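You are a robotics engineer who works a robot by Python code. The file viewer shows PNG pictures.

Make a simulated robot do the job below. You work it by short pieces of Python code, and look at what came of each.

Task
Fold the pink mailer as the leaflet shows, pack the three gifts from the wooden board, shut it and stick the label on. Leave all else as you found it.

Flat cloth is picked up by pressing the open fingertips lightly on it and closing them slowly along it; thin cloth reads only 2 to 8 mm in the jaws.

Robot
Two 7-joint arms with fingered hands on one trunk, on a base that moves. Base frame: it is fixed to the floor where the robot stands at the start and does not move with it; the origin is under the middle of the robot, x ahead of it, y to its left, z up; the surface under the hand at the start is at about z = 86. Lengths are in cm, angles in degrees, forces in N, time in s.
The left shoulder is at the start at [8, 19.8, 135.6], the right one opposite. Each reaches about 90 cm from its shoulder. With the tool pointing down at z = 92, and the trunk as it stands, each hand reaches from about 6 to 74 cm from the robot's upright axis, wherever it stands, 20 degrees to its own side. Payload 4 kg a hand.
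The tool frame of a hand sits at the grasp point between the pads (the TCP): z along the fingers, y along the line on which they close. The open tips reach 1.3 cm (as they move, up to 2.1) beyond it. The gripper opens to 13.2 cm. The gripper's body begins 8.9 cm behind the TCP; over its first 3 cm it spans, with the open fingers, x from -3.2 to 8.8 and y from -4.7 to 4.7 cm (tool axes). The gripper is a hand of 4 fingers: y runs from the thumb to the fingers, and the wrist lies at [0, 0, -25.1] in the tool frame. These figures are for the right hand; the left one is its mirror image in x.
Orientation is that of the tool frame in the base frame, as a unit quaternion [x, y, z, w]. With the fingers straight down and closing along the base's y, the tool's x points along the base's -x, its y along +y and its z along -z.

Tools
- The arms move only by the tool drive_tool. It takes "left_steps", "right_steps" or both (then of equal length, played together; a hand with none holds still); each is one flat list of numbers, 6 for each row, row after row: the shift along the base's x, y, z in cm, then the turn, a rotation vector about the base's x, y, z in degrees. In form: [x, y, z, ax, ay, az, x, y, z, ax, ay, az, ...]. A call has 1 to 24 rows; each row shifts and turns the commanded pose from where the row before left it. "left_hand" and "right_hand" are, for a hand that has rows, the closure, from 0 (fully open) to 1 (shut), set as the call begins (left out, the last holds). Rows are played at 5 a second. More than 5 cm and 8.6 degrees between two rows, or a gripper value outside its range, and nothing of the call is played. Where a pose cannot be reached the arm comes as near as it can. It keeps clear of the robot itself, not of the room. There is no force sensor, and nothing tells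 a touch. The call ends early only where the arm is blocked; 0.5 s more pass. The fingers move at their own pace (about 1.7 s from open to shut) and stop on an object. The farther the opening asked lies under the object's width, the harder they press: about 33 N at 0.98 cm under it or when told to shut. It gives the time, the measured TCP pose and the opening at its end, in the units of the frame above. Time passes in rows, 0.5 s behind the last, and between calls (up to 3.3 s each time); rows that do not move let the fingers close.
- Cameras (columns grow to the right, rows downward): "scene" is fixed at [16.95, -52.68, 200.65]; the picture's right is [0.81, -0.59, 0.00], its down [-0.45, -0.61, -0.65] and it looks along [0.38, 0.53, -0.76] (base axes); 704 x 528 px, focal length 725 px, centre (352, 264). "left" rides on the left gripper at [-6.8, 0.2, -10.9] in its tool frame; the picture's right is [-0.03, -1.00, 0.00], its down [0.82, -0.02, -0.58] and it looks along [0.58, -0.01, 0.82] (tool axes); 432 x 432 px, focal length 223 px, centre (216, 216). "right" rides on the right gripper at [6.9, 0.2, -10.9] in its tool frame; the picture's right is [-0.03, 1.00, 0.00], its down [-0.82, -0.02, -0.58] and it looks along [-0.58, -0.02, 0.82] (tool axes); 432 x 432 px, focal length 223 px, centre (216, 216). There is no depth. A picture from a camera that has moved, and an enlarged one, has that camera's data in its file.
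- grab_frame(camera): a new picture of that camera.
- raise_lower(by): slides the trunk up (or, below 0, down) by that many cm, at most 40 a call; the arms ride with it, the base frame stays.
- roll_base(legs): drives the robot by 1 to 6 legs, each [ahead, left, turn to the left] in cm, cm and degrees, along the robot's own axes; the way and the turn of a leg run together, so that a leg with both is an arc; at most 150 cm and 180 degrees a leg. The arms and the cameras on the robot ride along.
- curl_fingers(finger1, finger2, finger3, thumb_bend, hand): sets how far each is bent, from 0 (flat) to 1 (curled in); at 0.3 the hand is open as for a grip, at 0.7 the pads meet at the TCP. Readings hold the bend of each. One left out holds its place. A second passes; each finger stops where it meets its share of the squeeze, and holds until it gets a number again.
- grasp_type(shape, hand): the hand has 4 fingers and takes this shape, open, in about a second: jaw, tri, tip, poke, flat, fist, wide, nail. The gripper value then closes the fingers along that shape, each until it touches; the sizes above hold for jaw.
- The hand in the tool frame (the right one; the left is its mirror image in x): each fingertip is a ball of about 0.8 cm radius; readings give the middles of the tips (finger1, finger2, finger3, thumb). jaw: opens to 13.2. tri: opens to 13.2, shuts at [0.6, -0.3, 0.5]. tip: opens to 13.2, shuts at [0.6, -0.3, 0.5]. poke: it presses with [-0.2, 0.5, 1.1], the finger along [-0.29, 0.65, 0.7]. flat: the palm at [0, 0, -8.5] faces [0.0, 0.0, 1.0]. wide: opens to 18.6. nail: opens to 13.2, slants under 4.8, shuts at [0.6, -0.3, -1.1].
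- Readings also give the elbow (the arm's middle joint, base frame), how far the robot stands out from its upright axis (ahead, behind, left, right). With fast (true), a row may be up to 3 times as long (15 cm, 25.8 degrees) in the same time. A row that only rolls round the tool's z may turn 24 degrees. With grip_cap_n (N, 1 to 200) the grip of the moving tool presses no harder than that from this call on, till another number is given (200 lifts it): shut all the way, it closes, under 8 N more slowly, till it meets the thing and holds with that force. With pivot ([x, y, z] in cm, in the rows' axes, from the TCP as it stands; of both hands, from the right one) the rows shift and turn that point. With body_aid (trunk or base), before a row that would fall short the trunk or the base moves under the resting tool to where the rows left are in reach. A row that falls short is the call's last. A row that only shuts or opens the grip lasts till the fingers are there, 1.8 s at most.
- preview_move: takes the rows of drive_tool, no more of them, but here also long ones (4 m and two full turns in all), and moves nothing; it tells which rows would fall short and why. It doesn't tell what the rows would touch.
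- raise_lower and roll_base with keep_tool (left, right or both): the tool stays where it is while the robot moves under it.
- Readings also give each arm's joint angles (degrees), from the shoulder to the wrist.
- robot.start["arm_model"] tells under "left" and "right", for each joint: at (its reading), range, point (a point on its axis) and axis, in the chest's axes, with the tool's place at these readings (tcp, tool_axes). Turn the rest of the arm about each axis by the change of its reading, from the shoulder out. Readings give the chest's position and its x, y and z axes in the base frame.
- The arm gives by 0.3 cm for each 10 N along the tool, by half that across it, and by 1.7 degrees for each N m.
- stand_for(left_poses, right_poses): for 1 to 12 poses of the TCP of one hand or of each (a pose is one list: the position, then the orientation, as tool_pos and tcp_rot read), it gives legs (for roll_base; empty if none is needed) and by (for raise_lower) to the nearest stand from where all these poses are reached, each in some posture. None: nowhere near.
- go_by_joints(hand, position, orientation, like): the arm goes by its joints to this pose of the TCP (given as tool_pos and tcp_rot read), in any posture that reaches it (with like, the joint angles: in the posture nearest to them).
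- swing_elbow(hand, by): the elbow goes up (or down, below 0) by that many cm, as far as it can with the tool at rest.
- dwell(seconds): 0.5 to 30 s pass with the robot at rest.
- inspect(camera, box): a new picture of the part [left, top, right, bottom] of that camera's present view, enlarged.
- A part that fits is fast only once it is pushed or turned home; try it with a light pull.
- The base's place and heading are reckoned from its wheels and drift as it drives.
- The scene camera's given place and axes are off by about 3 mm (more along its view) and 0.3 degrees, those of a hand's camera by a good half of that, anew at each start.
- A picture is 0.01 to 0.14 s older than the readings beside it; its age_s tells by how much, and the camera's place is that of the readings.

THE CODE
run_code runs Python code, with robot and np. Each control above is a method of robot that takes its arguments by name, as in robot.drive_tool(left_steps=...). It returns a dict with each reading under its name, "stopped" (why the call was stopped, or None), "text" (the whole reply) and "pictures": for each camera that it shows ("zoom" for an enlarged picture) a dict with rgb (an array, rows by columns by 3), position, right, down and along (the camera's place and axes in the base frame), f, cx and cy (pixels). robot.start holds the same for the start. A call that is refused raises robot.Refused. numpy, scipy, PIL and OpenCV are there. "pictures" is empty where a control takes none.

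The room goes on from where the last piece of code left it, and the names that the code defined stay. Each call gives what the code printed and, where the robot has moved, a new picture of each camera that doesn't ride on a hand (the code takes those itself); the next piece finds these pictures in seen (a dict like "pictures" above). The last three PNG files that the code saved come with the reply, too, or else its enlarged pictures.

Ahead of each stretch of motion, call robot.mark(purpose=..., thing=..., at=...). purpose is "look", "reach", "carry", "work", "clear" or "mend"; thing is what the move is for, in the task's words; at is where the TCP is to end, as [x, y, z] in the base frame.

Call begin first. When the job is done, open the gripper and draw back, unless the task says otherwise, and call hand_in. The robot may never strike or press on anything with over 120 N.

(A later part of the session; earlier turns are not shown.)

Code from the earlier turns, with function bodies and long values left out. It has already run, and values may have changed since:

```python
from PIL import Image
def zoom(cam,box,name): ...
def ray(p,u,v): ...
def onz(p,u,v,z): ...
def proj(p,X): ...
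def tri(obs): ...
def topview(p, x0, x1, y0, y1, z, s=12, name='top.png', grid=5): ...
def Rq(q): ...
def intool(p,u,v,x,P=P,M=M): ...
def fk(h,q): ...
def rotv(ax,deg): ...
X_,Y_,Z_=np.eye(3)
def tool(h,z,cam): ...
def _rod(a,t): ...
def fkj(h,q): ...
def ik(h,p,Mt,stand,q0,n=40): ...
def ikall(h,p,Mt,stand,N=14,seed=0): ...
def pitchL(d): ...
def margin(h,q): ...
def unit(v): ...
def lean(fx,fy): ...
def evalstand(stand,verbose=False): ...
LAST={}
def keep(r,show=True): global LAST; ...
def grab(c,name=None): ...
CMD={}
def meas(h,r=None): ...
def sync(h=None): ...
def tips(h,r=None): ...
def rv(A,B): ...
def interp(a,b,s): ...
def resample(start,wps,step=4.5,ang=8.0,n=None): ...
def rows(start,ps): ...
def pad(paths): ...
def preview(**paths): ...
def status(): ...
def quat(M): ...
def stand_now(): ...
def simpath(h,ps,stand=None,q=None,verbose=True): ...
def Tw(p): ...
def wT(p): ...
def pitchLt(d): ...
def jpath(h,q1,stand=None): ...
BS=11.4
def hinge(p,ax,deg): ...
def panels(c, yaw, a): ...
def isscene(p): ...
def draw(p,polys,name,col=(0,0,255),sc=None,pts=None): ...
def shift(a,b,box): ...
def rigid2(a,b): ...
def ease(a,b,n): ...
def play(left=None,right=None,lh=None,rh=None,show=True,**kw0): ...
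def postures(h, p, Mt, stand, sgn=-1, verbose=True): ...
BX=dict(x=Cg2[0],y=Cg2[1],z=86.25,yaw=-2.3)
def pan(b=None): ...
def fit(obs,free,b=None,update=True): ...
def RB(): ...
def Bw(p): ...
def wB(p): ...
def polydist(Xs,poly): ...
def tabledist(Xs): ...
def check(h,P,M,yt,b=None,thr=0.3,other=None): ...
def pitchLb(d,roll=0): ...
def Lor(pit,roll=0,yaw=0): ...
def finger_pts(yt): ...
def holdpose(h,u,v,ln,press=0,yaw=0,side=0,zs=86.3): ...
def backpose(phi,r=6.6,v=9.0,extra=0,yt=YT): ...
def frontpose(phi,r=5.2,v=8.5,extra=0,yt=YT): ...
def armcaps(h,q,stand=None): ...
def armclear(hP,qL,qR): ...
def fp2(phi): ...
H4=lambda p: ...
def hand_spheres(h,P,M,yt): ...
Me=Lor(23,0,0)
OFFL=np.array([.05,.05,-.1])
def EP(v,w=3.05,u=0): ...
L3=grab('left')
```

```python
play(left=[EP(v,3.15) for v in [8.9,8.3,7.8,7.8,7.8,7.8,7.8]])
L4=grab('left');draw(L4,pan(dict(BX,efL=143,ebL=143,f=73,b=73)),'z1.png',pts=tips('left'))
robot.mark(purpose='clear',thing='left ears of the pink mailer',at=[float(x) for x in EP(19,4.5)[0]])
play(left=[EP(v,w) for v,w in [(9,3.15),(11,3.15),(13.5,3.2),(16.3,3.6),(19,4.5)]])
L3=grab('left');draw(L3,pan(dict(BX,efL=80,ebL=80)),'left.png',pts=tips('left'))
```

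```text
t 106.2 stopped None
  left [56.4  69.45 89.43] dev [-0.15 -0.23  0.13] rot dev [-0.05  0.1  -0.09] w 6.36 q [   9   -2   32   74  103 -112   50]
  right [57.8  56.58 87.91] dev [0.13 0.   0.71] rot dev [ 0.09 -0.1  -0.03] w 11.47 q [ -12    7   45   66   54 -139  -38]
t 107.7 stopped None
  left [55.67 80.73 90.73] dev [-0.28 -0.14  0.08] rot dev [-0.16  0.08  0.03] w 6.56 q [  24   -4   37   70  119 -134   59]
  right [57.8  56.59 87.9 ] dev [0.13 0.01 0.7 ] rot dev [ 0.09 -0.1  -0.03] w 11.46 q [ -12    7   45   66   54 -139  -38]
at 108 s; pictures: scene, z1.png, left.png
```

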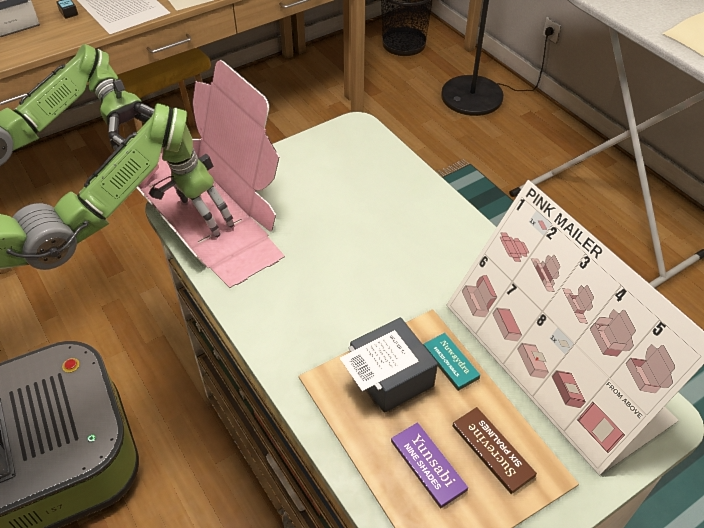

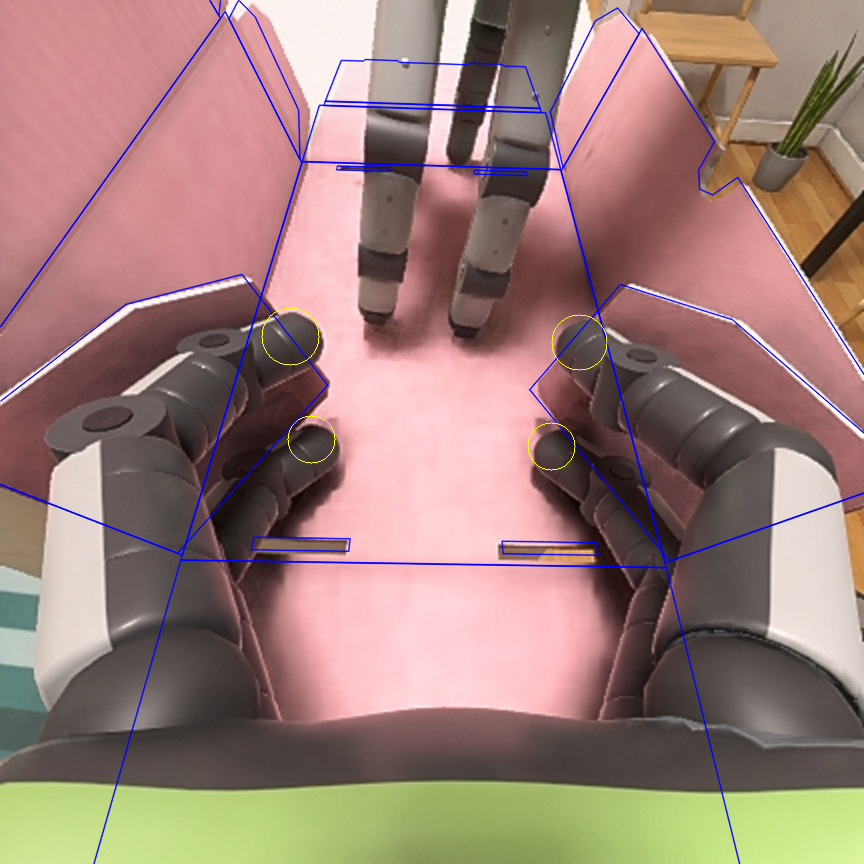

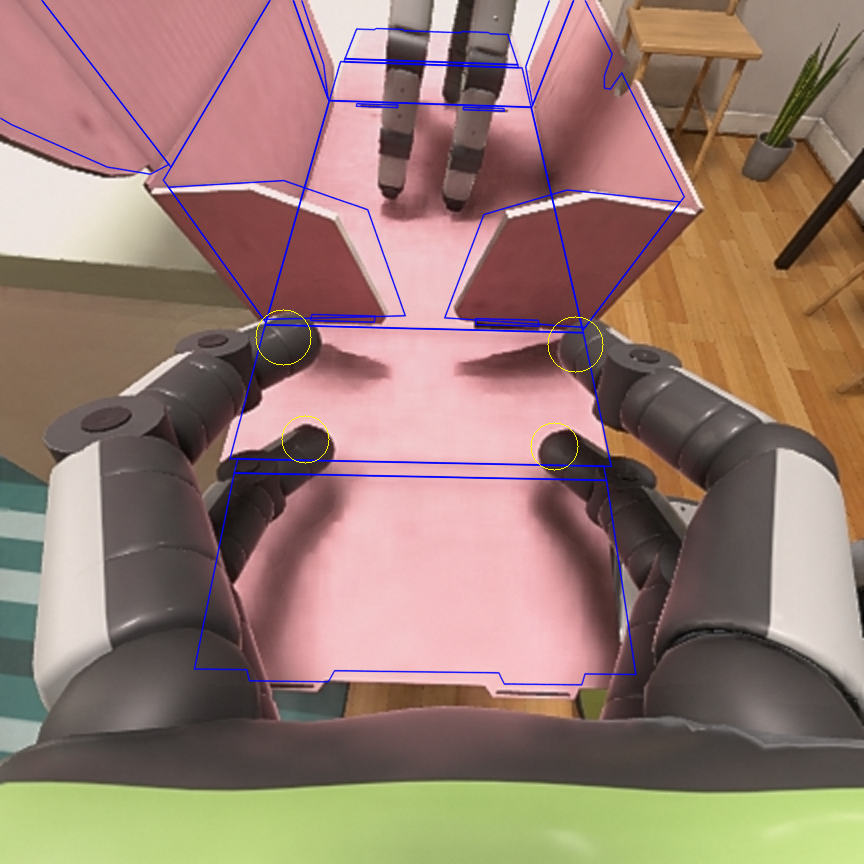

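```python
BX.update(efL=70,ebL=70,f=71,b=71)
fit([(L3,'slotL-1',0,475,320),(L3,'slotL-1',1,540,321),(L3,'ebL',3,338,217),(L3,'ebL',2,250,188),(L3,'ebL',4,387,318),(L3,'efL',2,583,196),(L3,'efL',3,508,214),(L3,'efL',4,455,316),(L3,'f',7,702,208),(L3,'b',2,147,184),(L3,'iL',11,633,681),(L3,'iL',7,489,686)],['x','y','b','f','ebL','efL','oL'])
def Ms(h,p,fw=0):
    s=1 if h=='left' else -1
    return RB()@rotv(Y_,-fw)@rotv(X_,s*p)@tool(h,[0,-s,0],-X_)
def sp(h,v,w,p,yt=7.4,fw=0,u=0):
    s=1 if h=='left' else -1;M=Ms(h,p,fw)
    lead=np.array([0,yt if h=='left' else yt,.5])
    if (M@[0,1,0])@(RB()@np.array([0,-s*np.sin(np.radians(p)),np.cos(np.radians(p))]))<0: lead[1]*=-1
    return Bw([u,s*v,w])-M@lead,M
def polar(rho,th): return BS+rho*np.cos(np.radians(th)),rho*np.sin(np.radians(th))
S_0=sp('left',23.4,-2.4,25)
wps=[(Bw([0,28,2]),interp(CMD['left'],S_0,.25)[1]),(Bw([0,31,-3.5]),interp(CMD['left'],S_0,.65)[1]),sp('left',27.6,-2.7,25),S_0]
pl=resample(CMD['left'],wps,step=3,ang=8.3)
for i,(P_,M_) in enumerate(pl):
    c=check('left',P_,M_,min(7.4,4+.7*(i+1)),thr=.6)
    if c:print(i,c)
up=[sp('left',*polar(r_,t_),p_) for r_,t_,p_ in [(12,-4,25),(11.9,4,26),(11.8,13,27),(11.7,22,28),(11.6,31,30),(11.5,40,32),(11.4,48,34)]]
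rest=[sp('left',*polar(11.2,70),40),sp('left',*polar(11,95),48),sp('left',6.3,7.9,70,fw=6),sp('left',7.5,3.5,88,yt=4.3,fw=12),sp('left',9.9,2.5,90,yt=1.2,fw=12)]
Q=simpath('left',pl+up+resample(up[-1],rest));print(len(pl))
preview(left=pl[1::2]+up[::2]+rest)
for P_,M_ in rest: print(check('left',P_,M_,7.4,dict(BX,oL=0),thr=1,other=('right',*meas('right'),6.6)))
```

```text
{'x': 56.98, 'y': 62.08, 'b': 71.46, 'f': 71.85, 'ebL': 73.61, 'efL': 76.61, 'oL': -3.13} res [-1.   2.  -3.2  2.6 -1.3 -1.8  1.4 -1.5  5.9  5.3  7.6 -3.5 -2.9 -0.4 -5.2  2.7 -4.3 -2.6 -3.   4.  -2.1  1.8  6.1 -4.8]
1 fo-_shaft/iL 0.1, fo-_tip/iL -0.2
12 fo+_shaft/iL -0.0, fc+_shaft/iL -0.0
left max err 0.00 at 2 qmin [ -19  -17   25   39   41 -150  -62] qmax [  39   13   78   66  128 -131   51] end [ -19  -12   75   51   41 -131  -13] elbow minz 97
13
every row is in reach
left fingertips at the last pose, as now bent (base frame): [[54.7, 69.0, 88.5], [58.3, 69.1, 89.3], [57.8, 77.3, 89.3], [54.3, 77.1, 88.5]]
fo-_shaft/iL -0.7, fo-_tip/iL -0.1, fc-_shaft/iL -0.7, fc-_tip/iL -0.1
fo-_shaft/iL 0.8, fo-_tip/iL 0.2, fc-_shaft/iL 0.8, fc-_tip/iL 0.2

fo+_shaft/other 0.8, fo+_tip/other 0.5, fc+_shaft/other 0.7, fc+_tip/other 0.5
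fo+_shaft/other -0.1, fo+_tip/other -0.0, fc+_shaft/other -0.1, fc+_tip/other -0.0
at 108 s; pictures: scene
```

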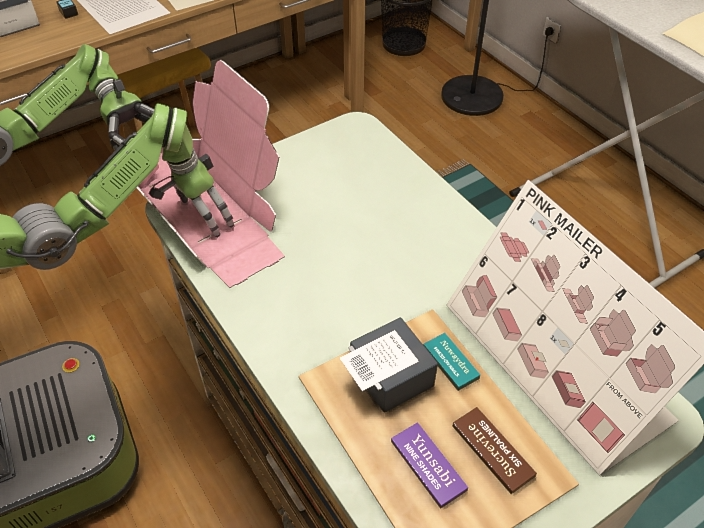

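```python
S_0=sp('left',23.4,-2.9,25)
wps=[(Bw([0,27.5,5]),interp(CMD['left'],S_0,.2)[1]),(Bw([0,31.5,1]),interp(CMD['left'],S_0,.5)[1]),(Bw([0,31.3,-5.5]),interp(CMD['left'],S_0,.8)[1]),sp('left',27.4,-3.1,25),S_0]
pl=resample(CMD['left'],wps,step=3.2,ang=8.3)
for i,(P_,M_) in enumerate(pl):
    c=check('left',P_,M_,min(7.4,4+.7*(i+1)),thr=.4)
    if c:print(i,c)
robot.mark(purpose='reach',thing='left side wall of the pink mailer',at=[float(x) for x in S_0[0]])
play(left=pl,lh=0.0,show=False)
L4=grab('left');draw(L4,pan(),'z1.png',pts=tips('left'))
robot.mark(purpose='work',thing='left side wall of the pink mailer',at=[float(x) for x in rest[-1][0]])
play(left=up[:6])
L3=grab('left');draw(L3,pan(dict(BX,oL=38,sL=8,iL=8)),'left.png',pts=tips('left'))
print(wB(tips('left'))[:2])
```

```text
t 112.5 stopped None
  left [55.49 86.67 87.73] dev [-0.2   0.07  0.1 ] rot dev [ 0.05 -0.01  0.26] w 13.17 q [  30    6   22   80  122 -148  -23]
  right [57.78 56.62 87.94] dev [0.11 0.04 0.74] rot dev [-0.03  0.13 -0.04] w 11.53 q [ -12    7   45   66   53 -139  -37]
[[-2.02 20.28  7.32]
 [ 1.61 20.29  7.5 ]]
at 113 s; pictures: scene, z1.png, left.png
```

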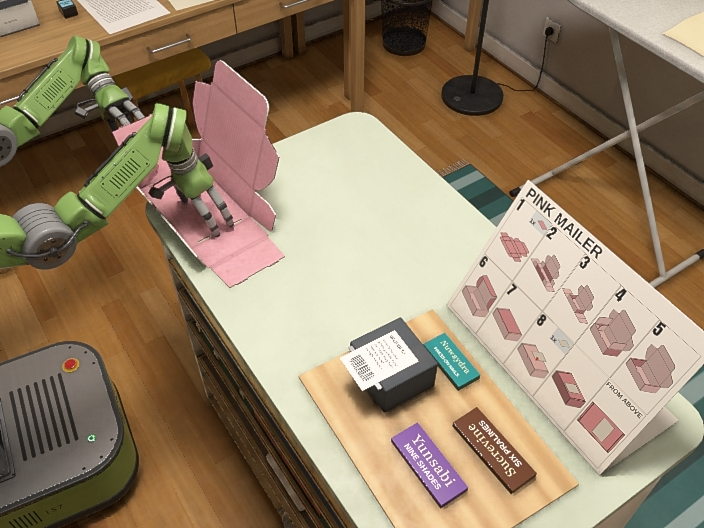

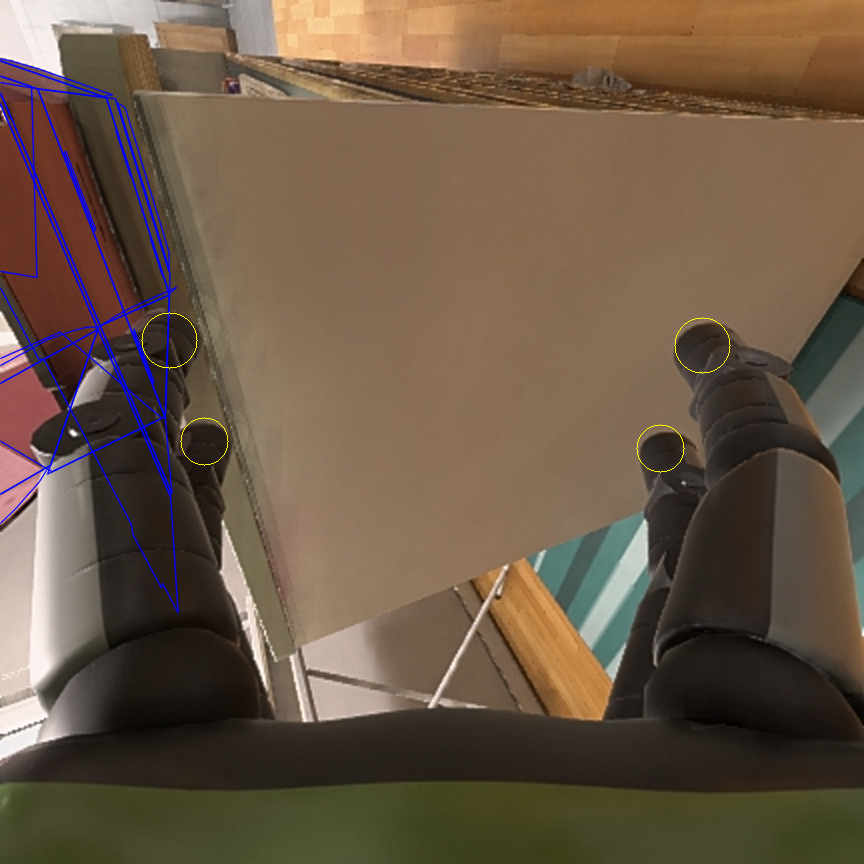

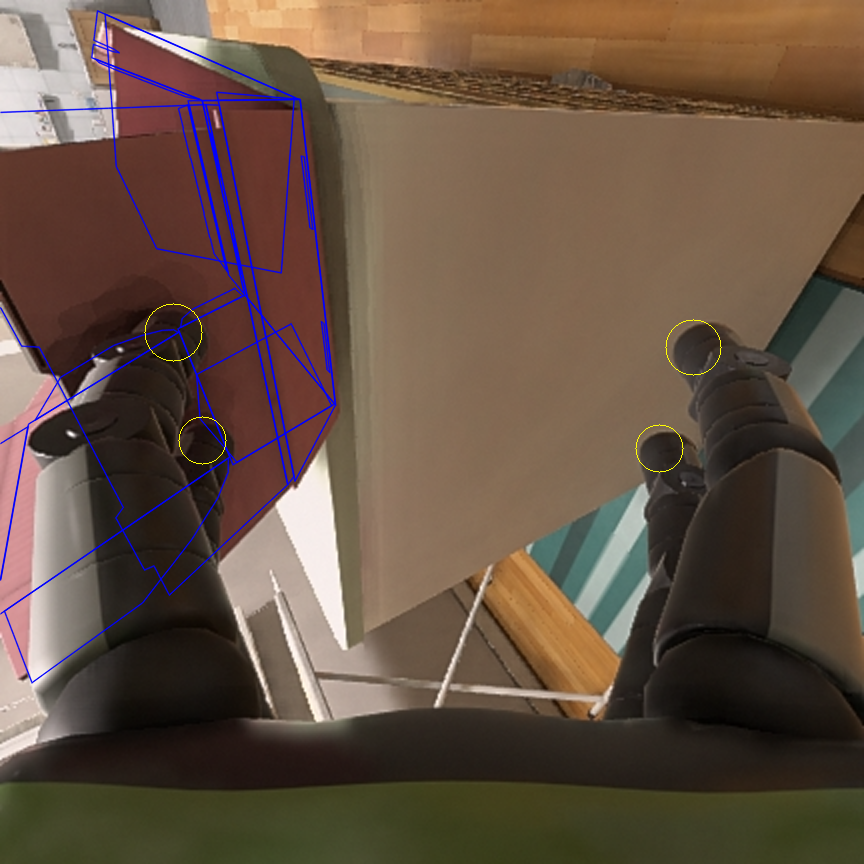

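```python
BX.update(oL=38,sL=4,iL=4)
fit([(L3,'oL',3,216,108),(L3,'iL',(0,11),0,151),(L3,'iL',(9,10),5,290),(L3,'oL',2,295,488)],['oL','sL','iL'])
up2=[sp('left',*polar(r_,t_),p_) for r_,t_,p_ in [(11.9,48,33),(12.1,57,34),(12.3,66,35),(12.4,75,36),(12.5,83,37),(12.5,89,38)]]
play(left=up2)
L3=grab('left');draw(L3,pan(dict(BX,oL=89,sL=4,iL=4,efL=90,ebL=90)),'left.png',pts=tips('left'))
R3=grab('right');draw(R3,pan(dict(BX,oL=89,sL=4,iL=4,efL=90,ebL=90)),'right.png',pts=tips('right'))
g2=zoom('scene',[110,90,260,240],'z2.png');draw(g2,pan(dict(BX,oL=89,sL=4,iL=4,efL=90,ebL=90)),'z2.png')
```

```text
{'oL': 37.82, 'sL': -77.98, 'iL': 84.01} res [  1.3 -15.8 -30.   -3.5   0.4  -6.8]
t 114.2 stopped None
  left [55.91 78.57 93.32] dev [-0.2  -0.05  0.1 ] rot dev [ 0.05 -0.03  0.04] w 13.17 q [  17    3   29   88  114 -144  -10]
  right [57.79 56.62 87.9 ] dev [0.12 0.04 0.7 ] rot dev [0.18 0.13 0.09] w 11.44 q [ -12    7   45   66   54 -139  -37]
at 114 s; pictures: scene, left.png, right.png, z2.png
```

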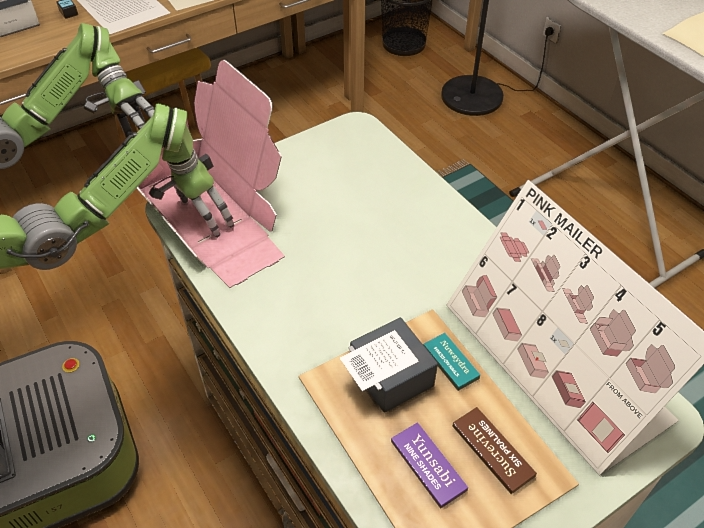

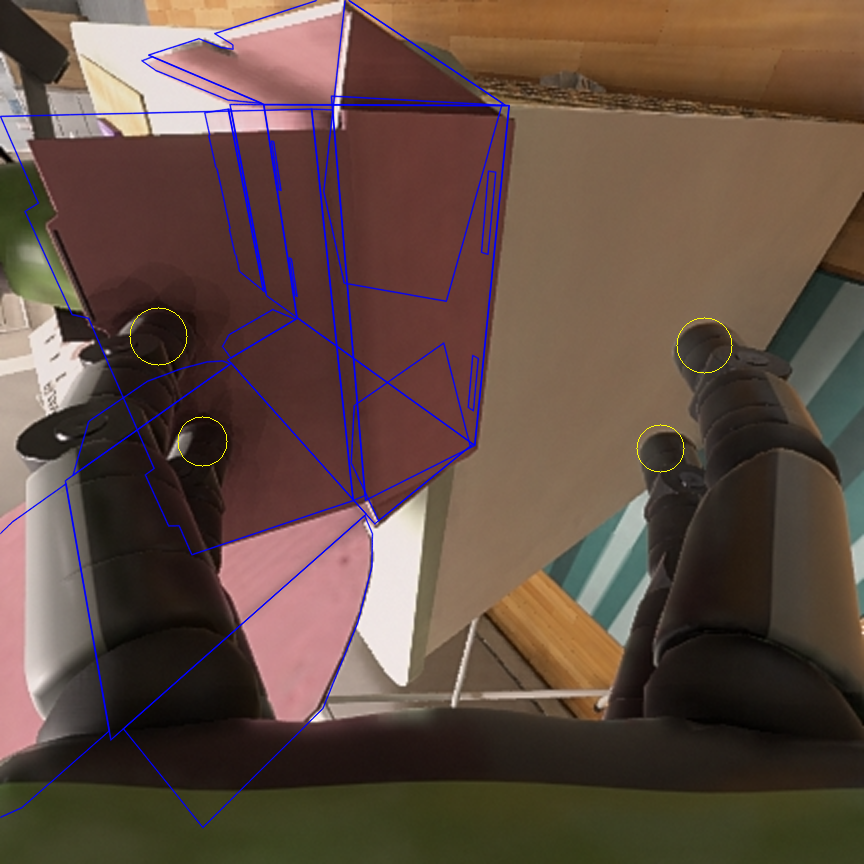

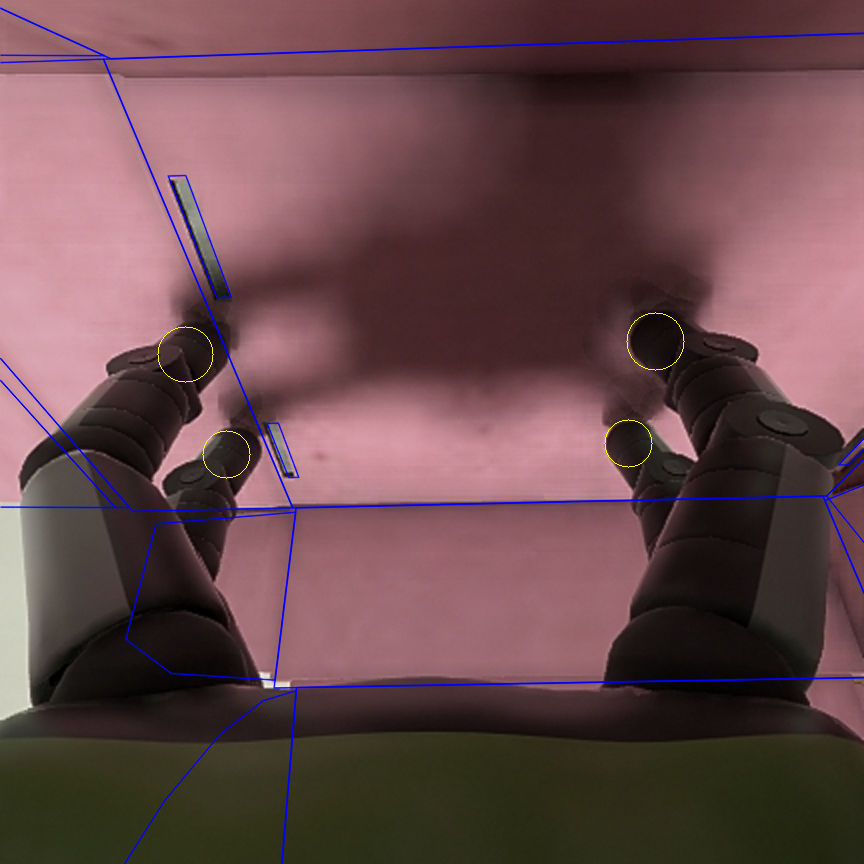

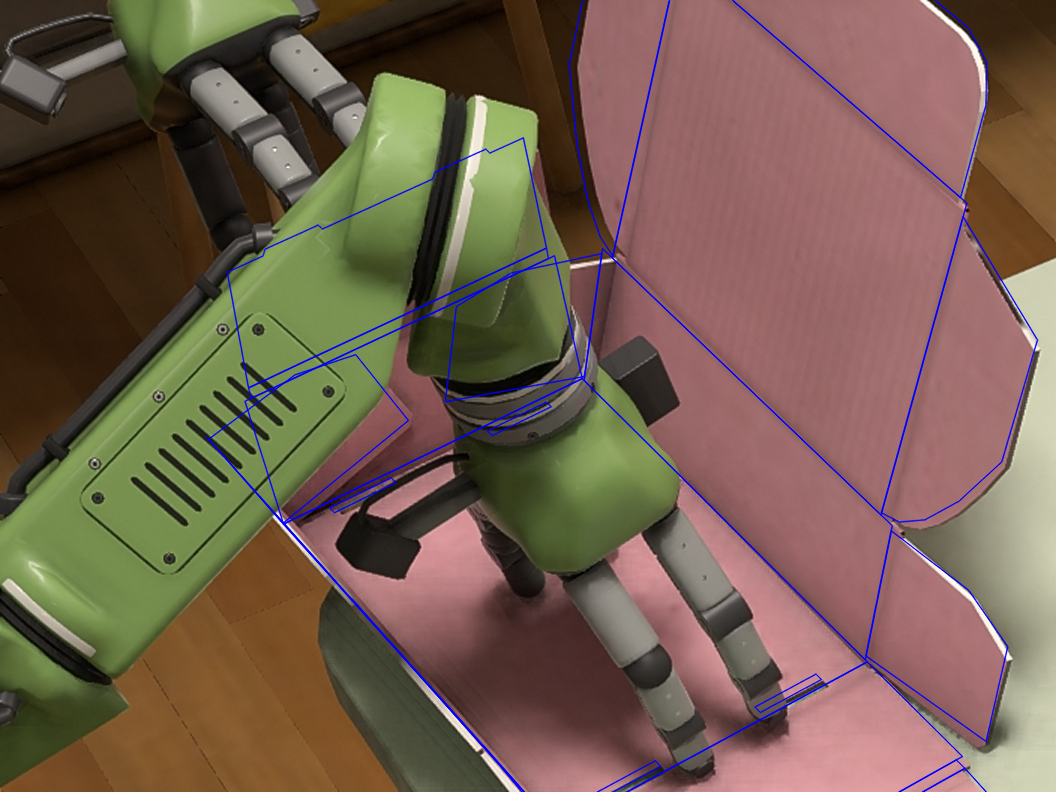

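```python
_pan0=pan
def pan(b=None):
    b=dict(b or BX)
    for k in 'LR':
        if b.get('be'+k) is not None: b['s'+k]=b['be'+k]/2+b.get('ds'+k,0);b['i'+k]=b['be'+k]/2-b.get('ds'+k,0)
    return panels([b['x'],b['y'],b['z']],b['yaw'],b)
BX.update(oL=87,beL=15,efL=88,ebL=88)
fit([(L3,'oL',3,342,108),(L3,'iL',11,28,140),(L3,'oL',2,378,526),(L3,'oL',0,514,118),(L3,'oL',1,477,446),(L3,'f',7,346,2)],['x','y','oL','beL','f'],update=False)
def over(bp,s,hv=11.3,hw=7.2):
    b_=np.radians(bp);return hv-s*np.sin(b_)+.9*np.cos(b_),hw+s*np.cos(b_)+.9*np.sin(b_)
path=[sp('left',*over(bp,s,hv),p) for bp,s,hv,p in [(17,5.15,11.5,39),(26,5.05,11.3,41),(35,4.95,11.2,43),(45,4.85,11.1,46)]]
play(left=path)
print(wB(tips('left'))[:2])
L3=grab('left');draw(L3,pan(dict(BX,oL=92,beL=43)),'left.png',pts=tips('left'))
g2=zoom('scene',[110,90,260,240],'z2.png');draw(g2,pan(dict(BX,oL=92,beL=43)),'z2.png')
```

```text
{'x': 57.33, 'y': 62.32, 'oL': 84.11, 'beL': 23.96, 'f': 70.16} res [  6.9   5.   -0.5  -3.6  -1.9 -10.2  -1.5   0.3   0.1   6.7  -0.2  -0. ]
t 115.6 stopped None
  left [56.11 76.15 92.92] dev [-0.14  0.12  0.18] rot dev [-0.45 -0.28  0.29] w 13.17 q [  10    4   31   89  106 -145   -6]
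  right [57.79 56.59 87.92] dev [0.12 0.01 0.72] rot dev [0.07 0.02 0.08] w 11.48 q [ -12    7   45   66   54 -139  -37]
[[-1.94  8.47 11.67]
 [ 1.69  8.36 11.55]]
at 116 s; pictures: scene, left.png, z2.png
```

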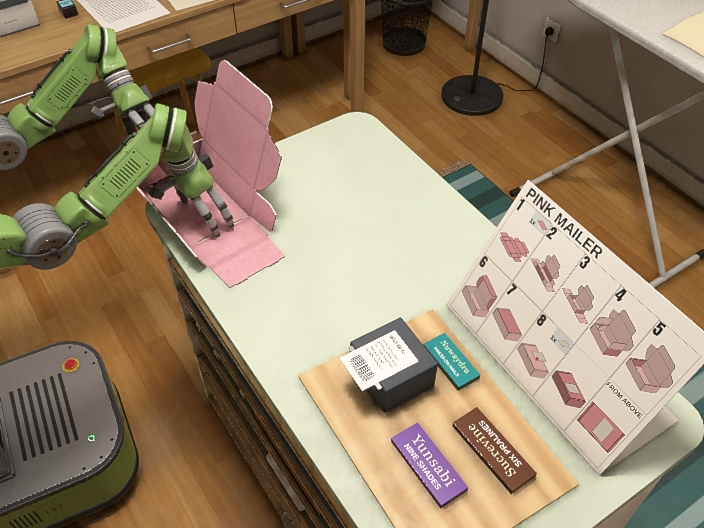

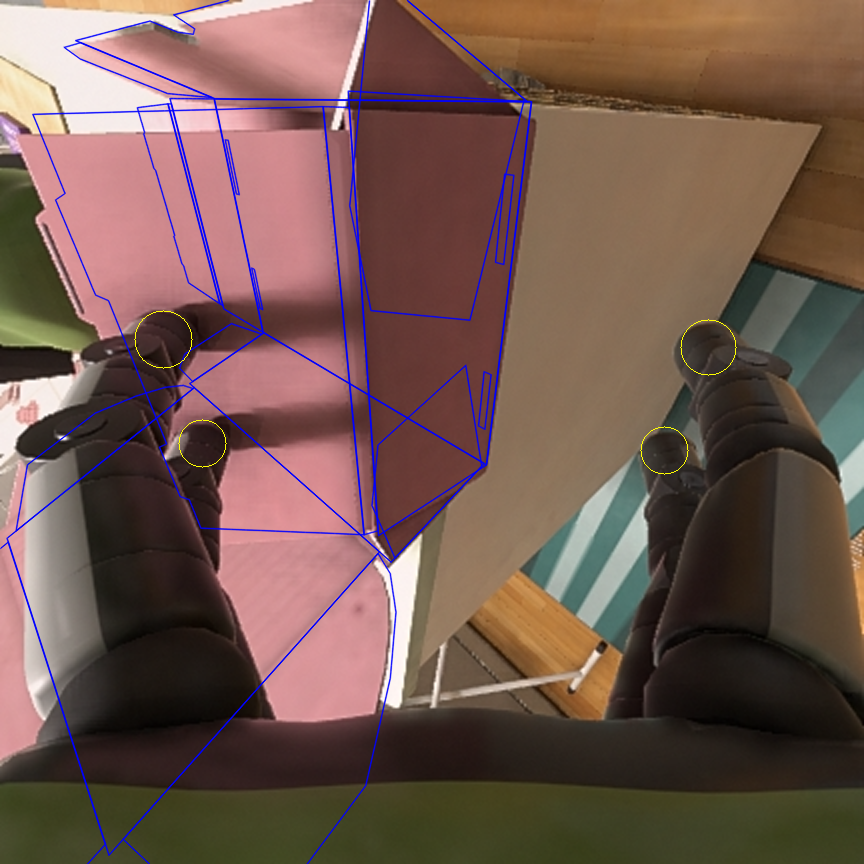

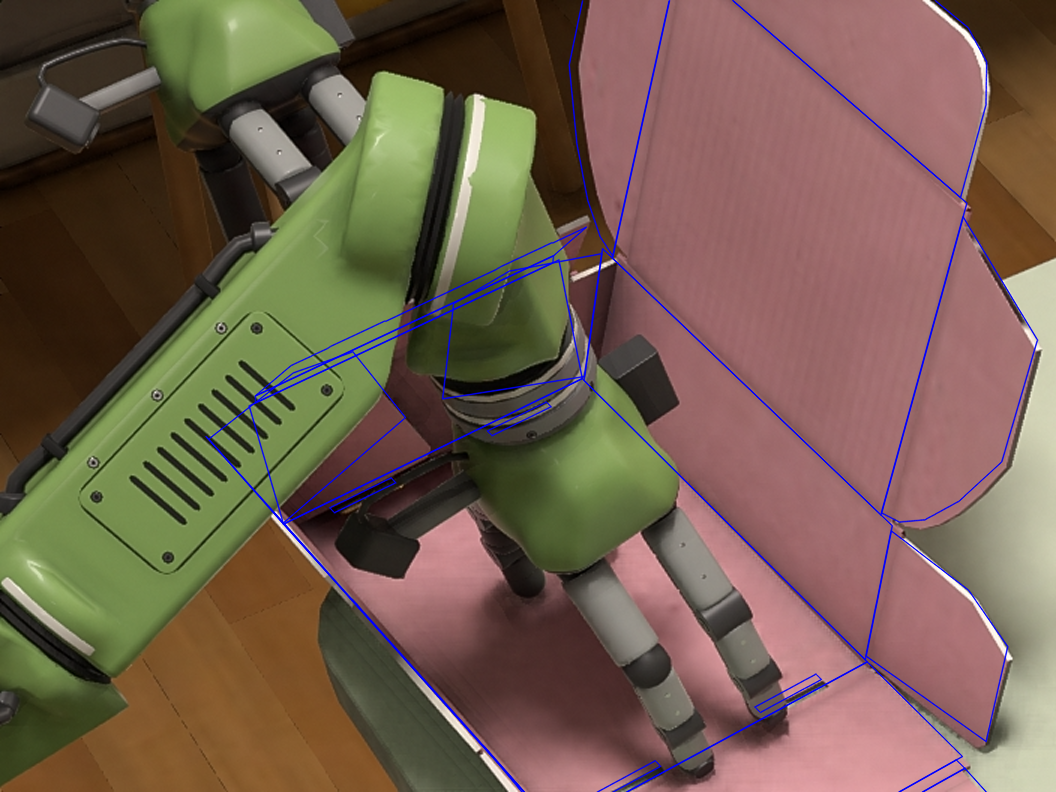

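```python
fit([(g2,'efL',4,430,448)],['efL'],update=False)
path=[sp('left',*over(bp,s,hv),p) for bp,s,hv,p in [(54,4.8,11.25,49),(63,4.75,11.45,53),(72,4.7,11.6,57),(80,4.7,11.65,61)]]
play(left=path)
print(wB(tips('left'))[:2])
L3=grab('left');draw(L3,pan(dict(BX,oL=88,beL=82)),'left.png',pts=tips('left'))
g2=zoom('scene',[110,90,260,240],'z2.png');draw(g2,pan(dict(BX,oL=88,beL=82)),'z2.png')
```

```text
{'efL': 106.84} res [-3.7  1.4]
t 118.4 stopped None
  left [56.09 75.75 92.37] dev [-0.16 -0.2   0.37] rot dev [-0.78 -0.55 -0.05] w 13.17 q [   3    4   39   84  102 -158    6]
  right [57.78 56.6  87.9 ] dev [0.11 0.02 0.7 ] rot dev [-0.03  0.01 -0.04] w 11.42 q [ -12    7   45   66   53 -139  -37]
[[-2.04  6.91  9.52]
 [ 1.48  6.9   9.56]]
at 118 s; pictures: scene, left.png, z2.png
```

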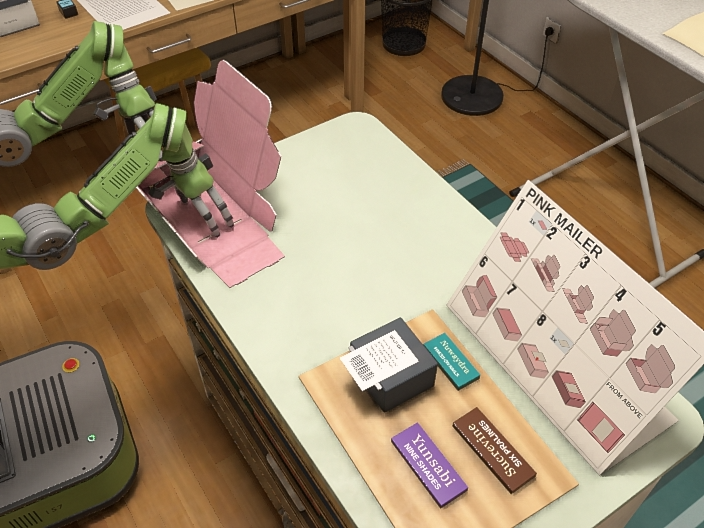

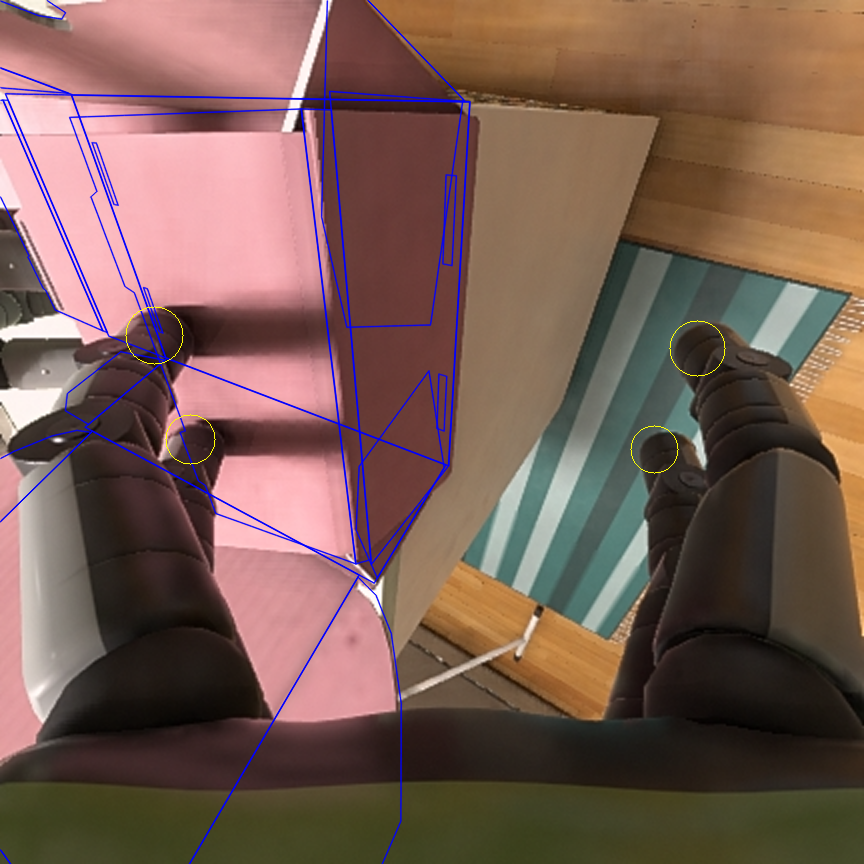

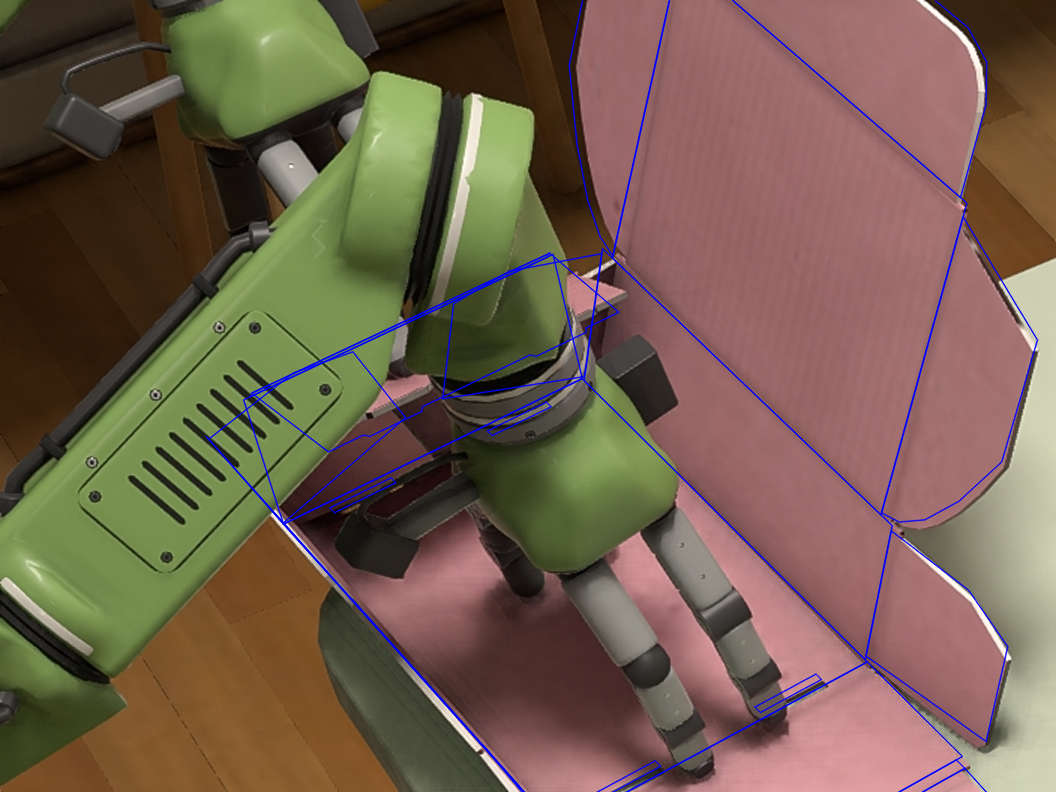

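```python
g3=zoom('scene',[150,130,230,200],'z1.png')
b_=dict(BX,oL=95,beL=68,efL=115,ebL=115)
b_=fit([(L3,'oL',3,322,110),(L3,'oL',2,371,588),(L3,'oL',0,478,121),(L3,'oL',1,451,470),(L3,'iL',(0,11),20,134),(L3,'iL',(9,8),40,262),(g2,'iL',2,626,291),(g2,'efL',4,455,455),(L3,'efL',(1,2),289,130),(L3,'efL',(1,2),325,5)],['x','y','oL','beL','f','efL'],b=b_,update=False)
draw(g3,pan(b_),'z2.png');draw(L3,pan(b_),'left.png',pts=tips('left'))
Image.fromarray(g3['rgb']).resize((1056,792),Image.BICUBIC).point(lambda v:int(255*(v/255)**.7)).save('z1.png')
print(wB(pan(b_)['efL']),wB(pan(b_)['iL'])[[0,11]])
```

```text
{'x': 57.4, 'y': 62.1, 'oL': 90.81, 'beL': 65.53, 'f': 72.8, 'efL': 113.48} res [ -2.9   6.1  -5.9 -20.6  -9.1  -3.1  -2.8   2.    5.6  10.6  -6.5 -13.1 -15.2   5.    2.5   2.8]
[[-7.1  11.25  0.19]
 [-8.96 11.25  6.21]
 [-4.99  9.48  7.18]
 [-2.43  8.48  6.66]
 [-1.01  8.48  2.08]] [[-6.74 10.97  7.45]
 [-6.44  4.93 10.1 ]]
at 118 s; pictures: z2.png, left.png, z1.png
```

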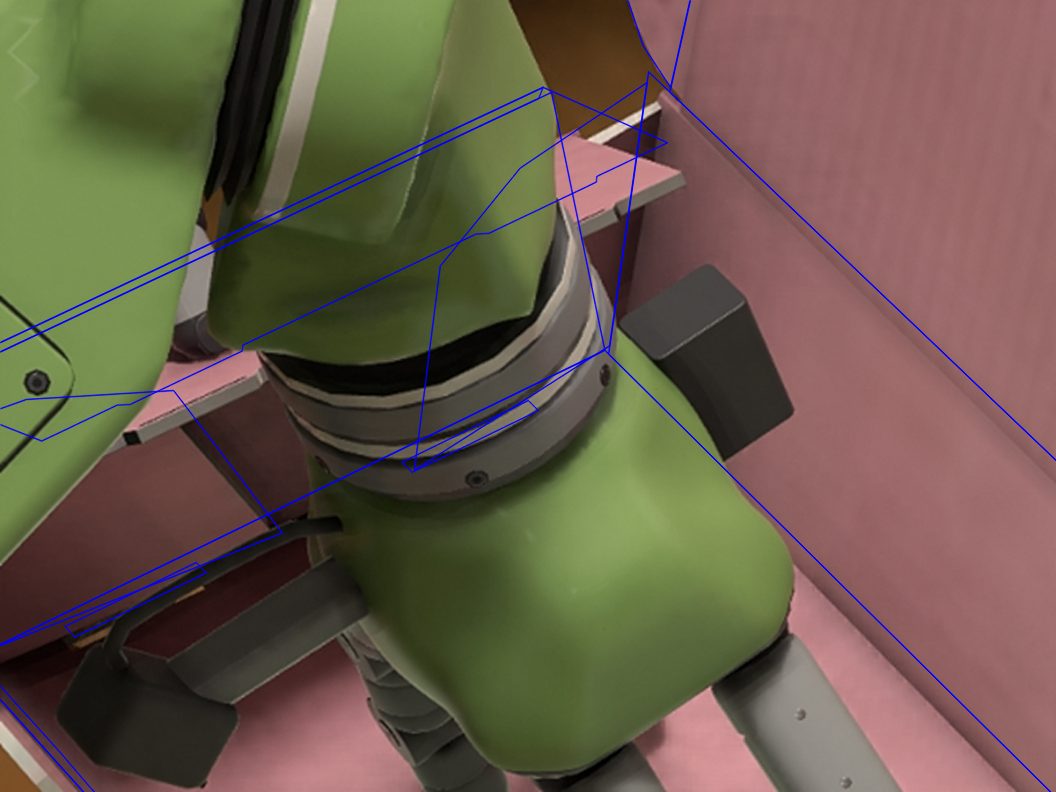

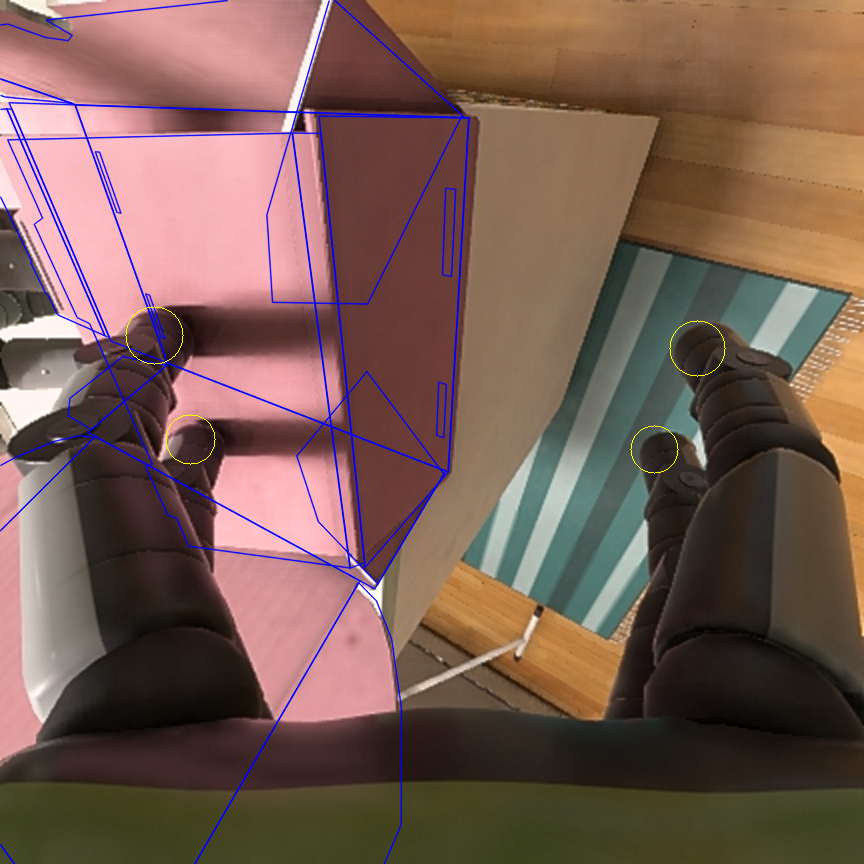

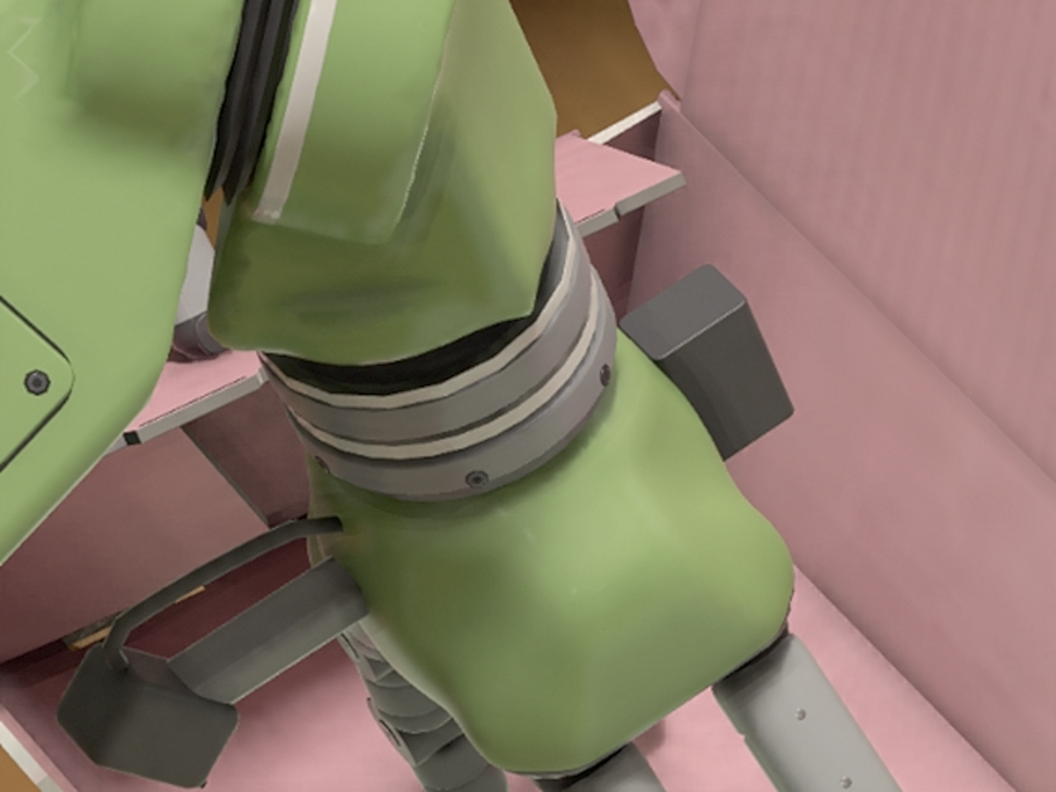

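```python
def grab(c,name=None):
    global LASTG
    r=robot.grab_frame(camera=c);p=r['pictures'][c]
    if 'left_tool_pos' in r: keep(r,False)
    if name: Image.fromarray(p['rgb']).resize((864,864) if c!='scene' else (704,528),Image.BICUBIC).save(name)
    return p
path=[sp('left',v,w,p) for v,w,p in [(7.45,8.85,62),(7.9,8.7,63)]]
play(left=path)
L3=grab('left');print(wB(tips('left'))[:2]);status()
draw(L3,pan(dict(BX,oL=90,beL=82,efL=95,ebL=95,x=57.3)),'left.png',pts=tips('left'))
g3=zoom('scene',[150,130,230,200],'z1.png');draw(g3,pan(dict(BX,oL=90,beL=82,efL=95,ebL=95)),'z1.png')
```

```text
t 119.3 stopped None
  left [56.16 76.44 92.32] dev [-0.05 -0.34  0.28] rot dev [-0.76 -0.27 -0.14] w 13.18 q [   3    3   42   82  103 -161    9]
  right [57.79 56.57 87.91] dev [ 0.12 -0.01  0.71] rot dev [ 0.31  0.14 -0.01] w 11.47 q [ -12    7   45   66   54 -139  -38]
[[-1.94  7.58  9.11]
 [ 1.68  7.62  9.13]]
t 119.3 stopped None
  left [56.16 76.44 92.32] dev [-0.05 -0.34  0.28] rot dev [-0.76 -0.27 -0.14] w 13.18 q [   3    3   42   82  103 -161    9]
  right [57.79 56.57 87.91] dev [ 0.12 -0.01  0.71] rot dev [ 0.31  0.14 -0.01] w 11.47 q [ -12    7   45   66   54 -139  -38]
at 119 s; pictures: scene, left.png, z1.png
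```

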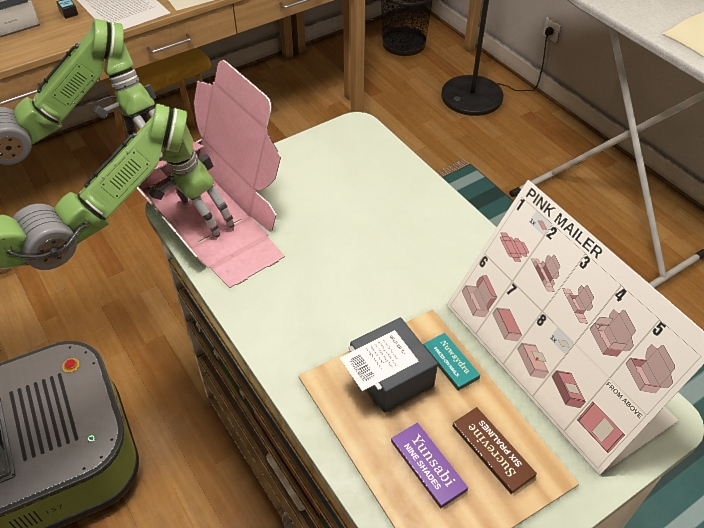

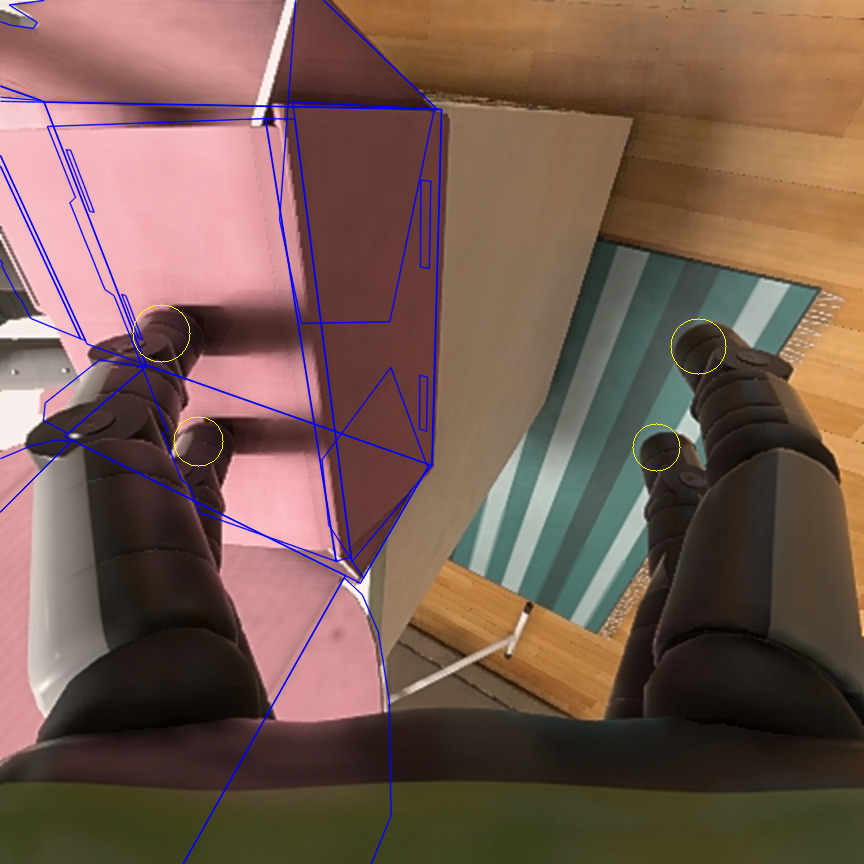

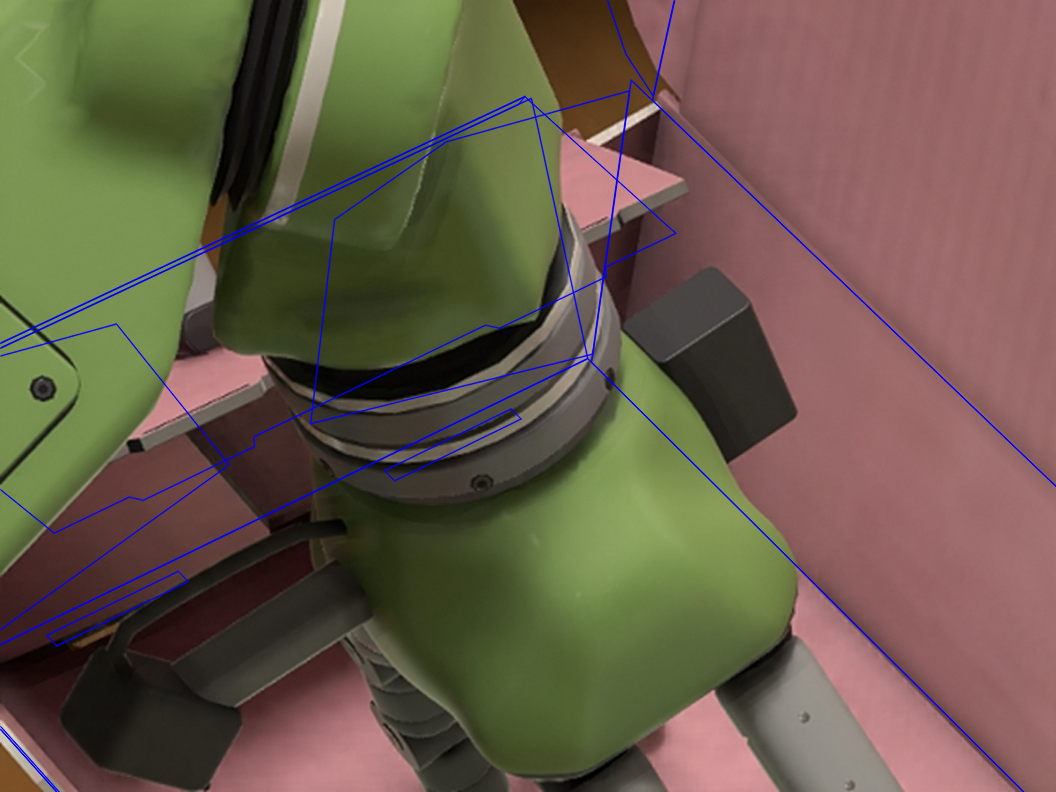

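```python
path=[sp('left',*over(bp,s,10.55,7.15),p,fw=fw) for bp,s,p,fw in [(76,3.6,63,3),(85,4.0,65,7),(95,4.15,68,11),(105,4.2,71,14),(115,4.2,74,16)]]
end=[sp('left',*over(bp,s,10.7,7.0),p,fw=fw) for bp,s,p,fw in [(125,4.2,79,17),(140,4.2,86,18),(155,4.2,92,18)]]
Q=simpath('left',path+end);preview(left=path+end)
for P_,M_ in path+end: print(check('left',P_,M_,7.4,dict(BX,oL=0,beL=0),thr=1,other=('right',*meas('right'),6.6)))
play(left=path)
L3=grab('left');print(wB(tips('left'))[:2])
b_=dict(BX,oL=90,beL=112,efL=95,ebL=95,x=57.3,f=82,b=82)
draw(L3,pan(b_),'left.png',pts=tips('left'))
g3=zoom('scene',[150,130,230,200],'z1.png');draw(g3,pan(b_),'z1.png')
```

```text
left max err 0.00 at 0 qmin [ -17  -11   44   78   44 -154  -15] qmax [   2    1   58   88   94 -137    1] end [ -17  -11   58   78   44 -141  -10] elbow minz 98
every row is in reach
left fingertips at the last pose, as now bent (base frame): [[54.7, 70.1, 89.4], [58.1, 70.2, 90.5], [57.3, 85.0, 90.9], [53.8, 84.8, 89.9]]



fc-_tip/iL 0.9
fc-_tip/iL 0.9



t 120.8 stopped None
  left [56.47 75.86 92.28] dev [-0.22  0.17  1.34] rot dev [-3.7  -0.02 -0.24] w 13.19 q [  -5    2   31  101   73 -146   -7]
  right [57.56 56.65 88.02] dev [-0.11  0.07  0.82] rot dev [ 0.42  0.03 -0.  ] w 11.4 q [ -12    7   45   66   54 -138  -38]
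[[-2.15  5.93  8.17]
 [ 1.45  6.69  8.52]]
at 121 s; pictures: scene, left.png, z1.png
```

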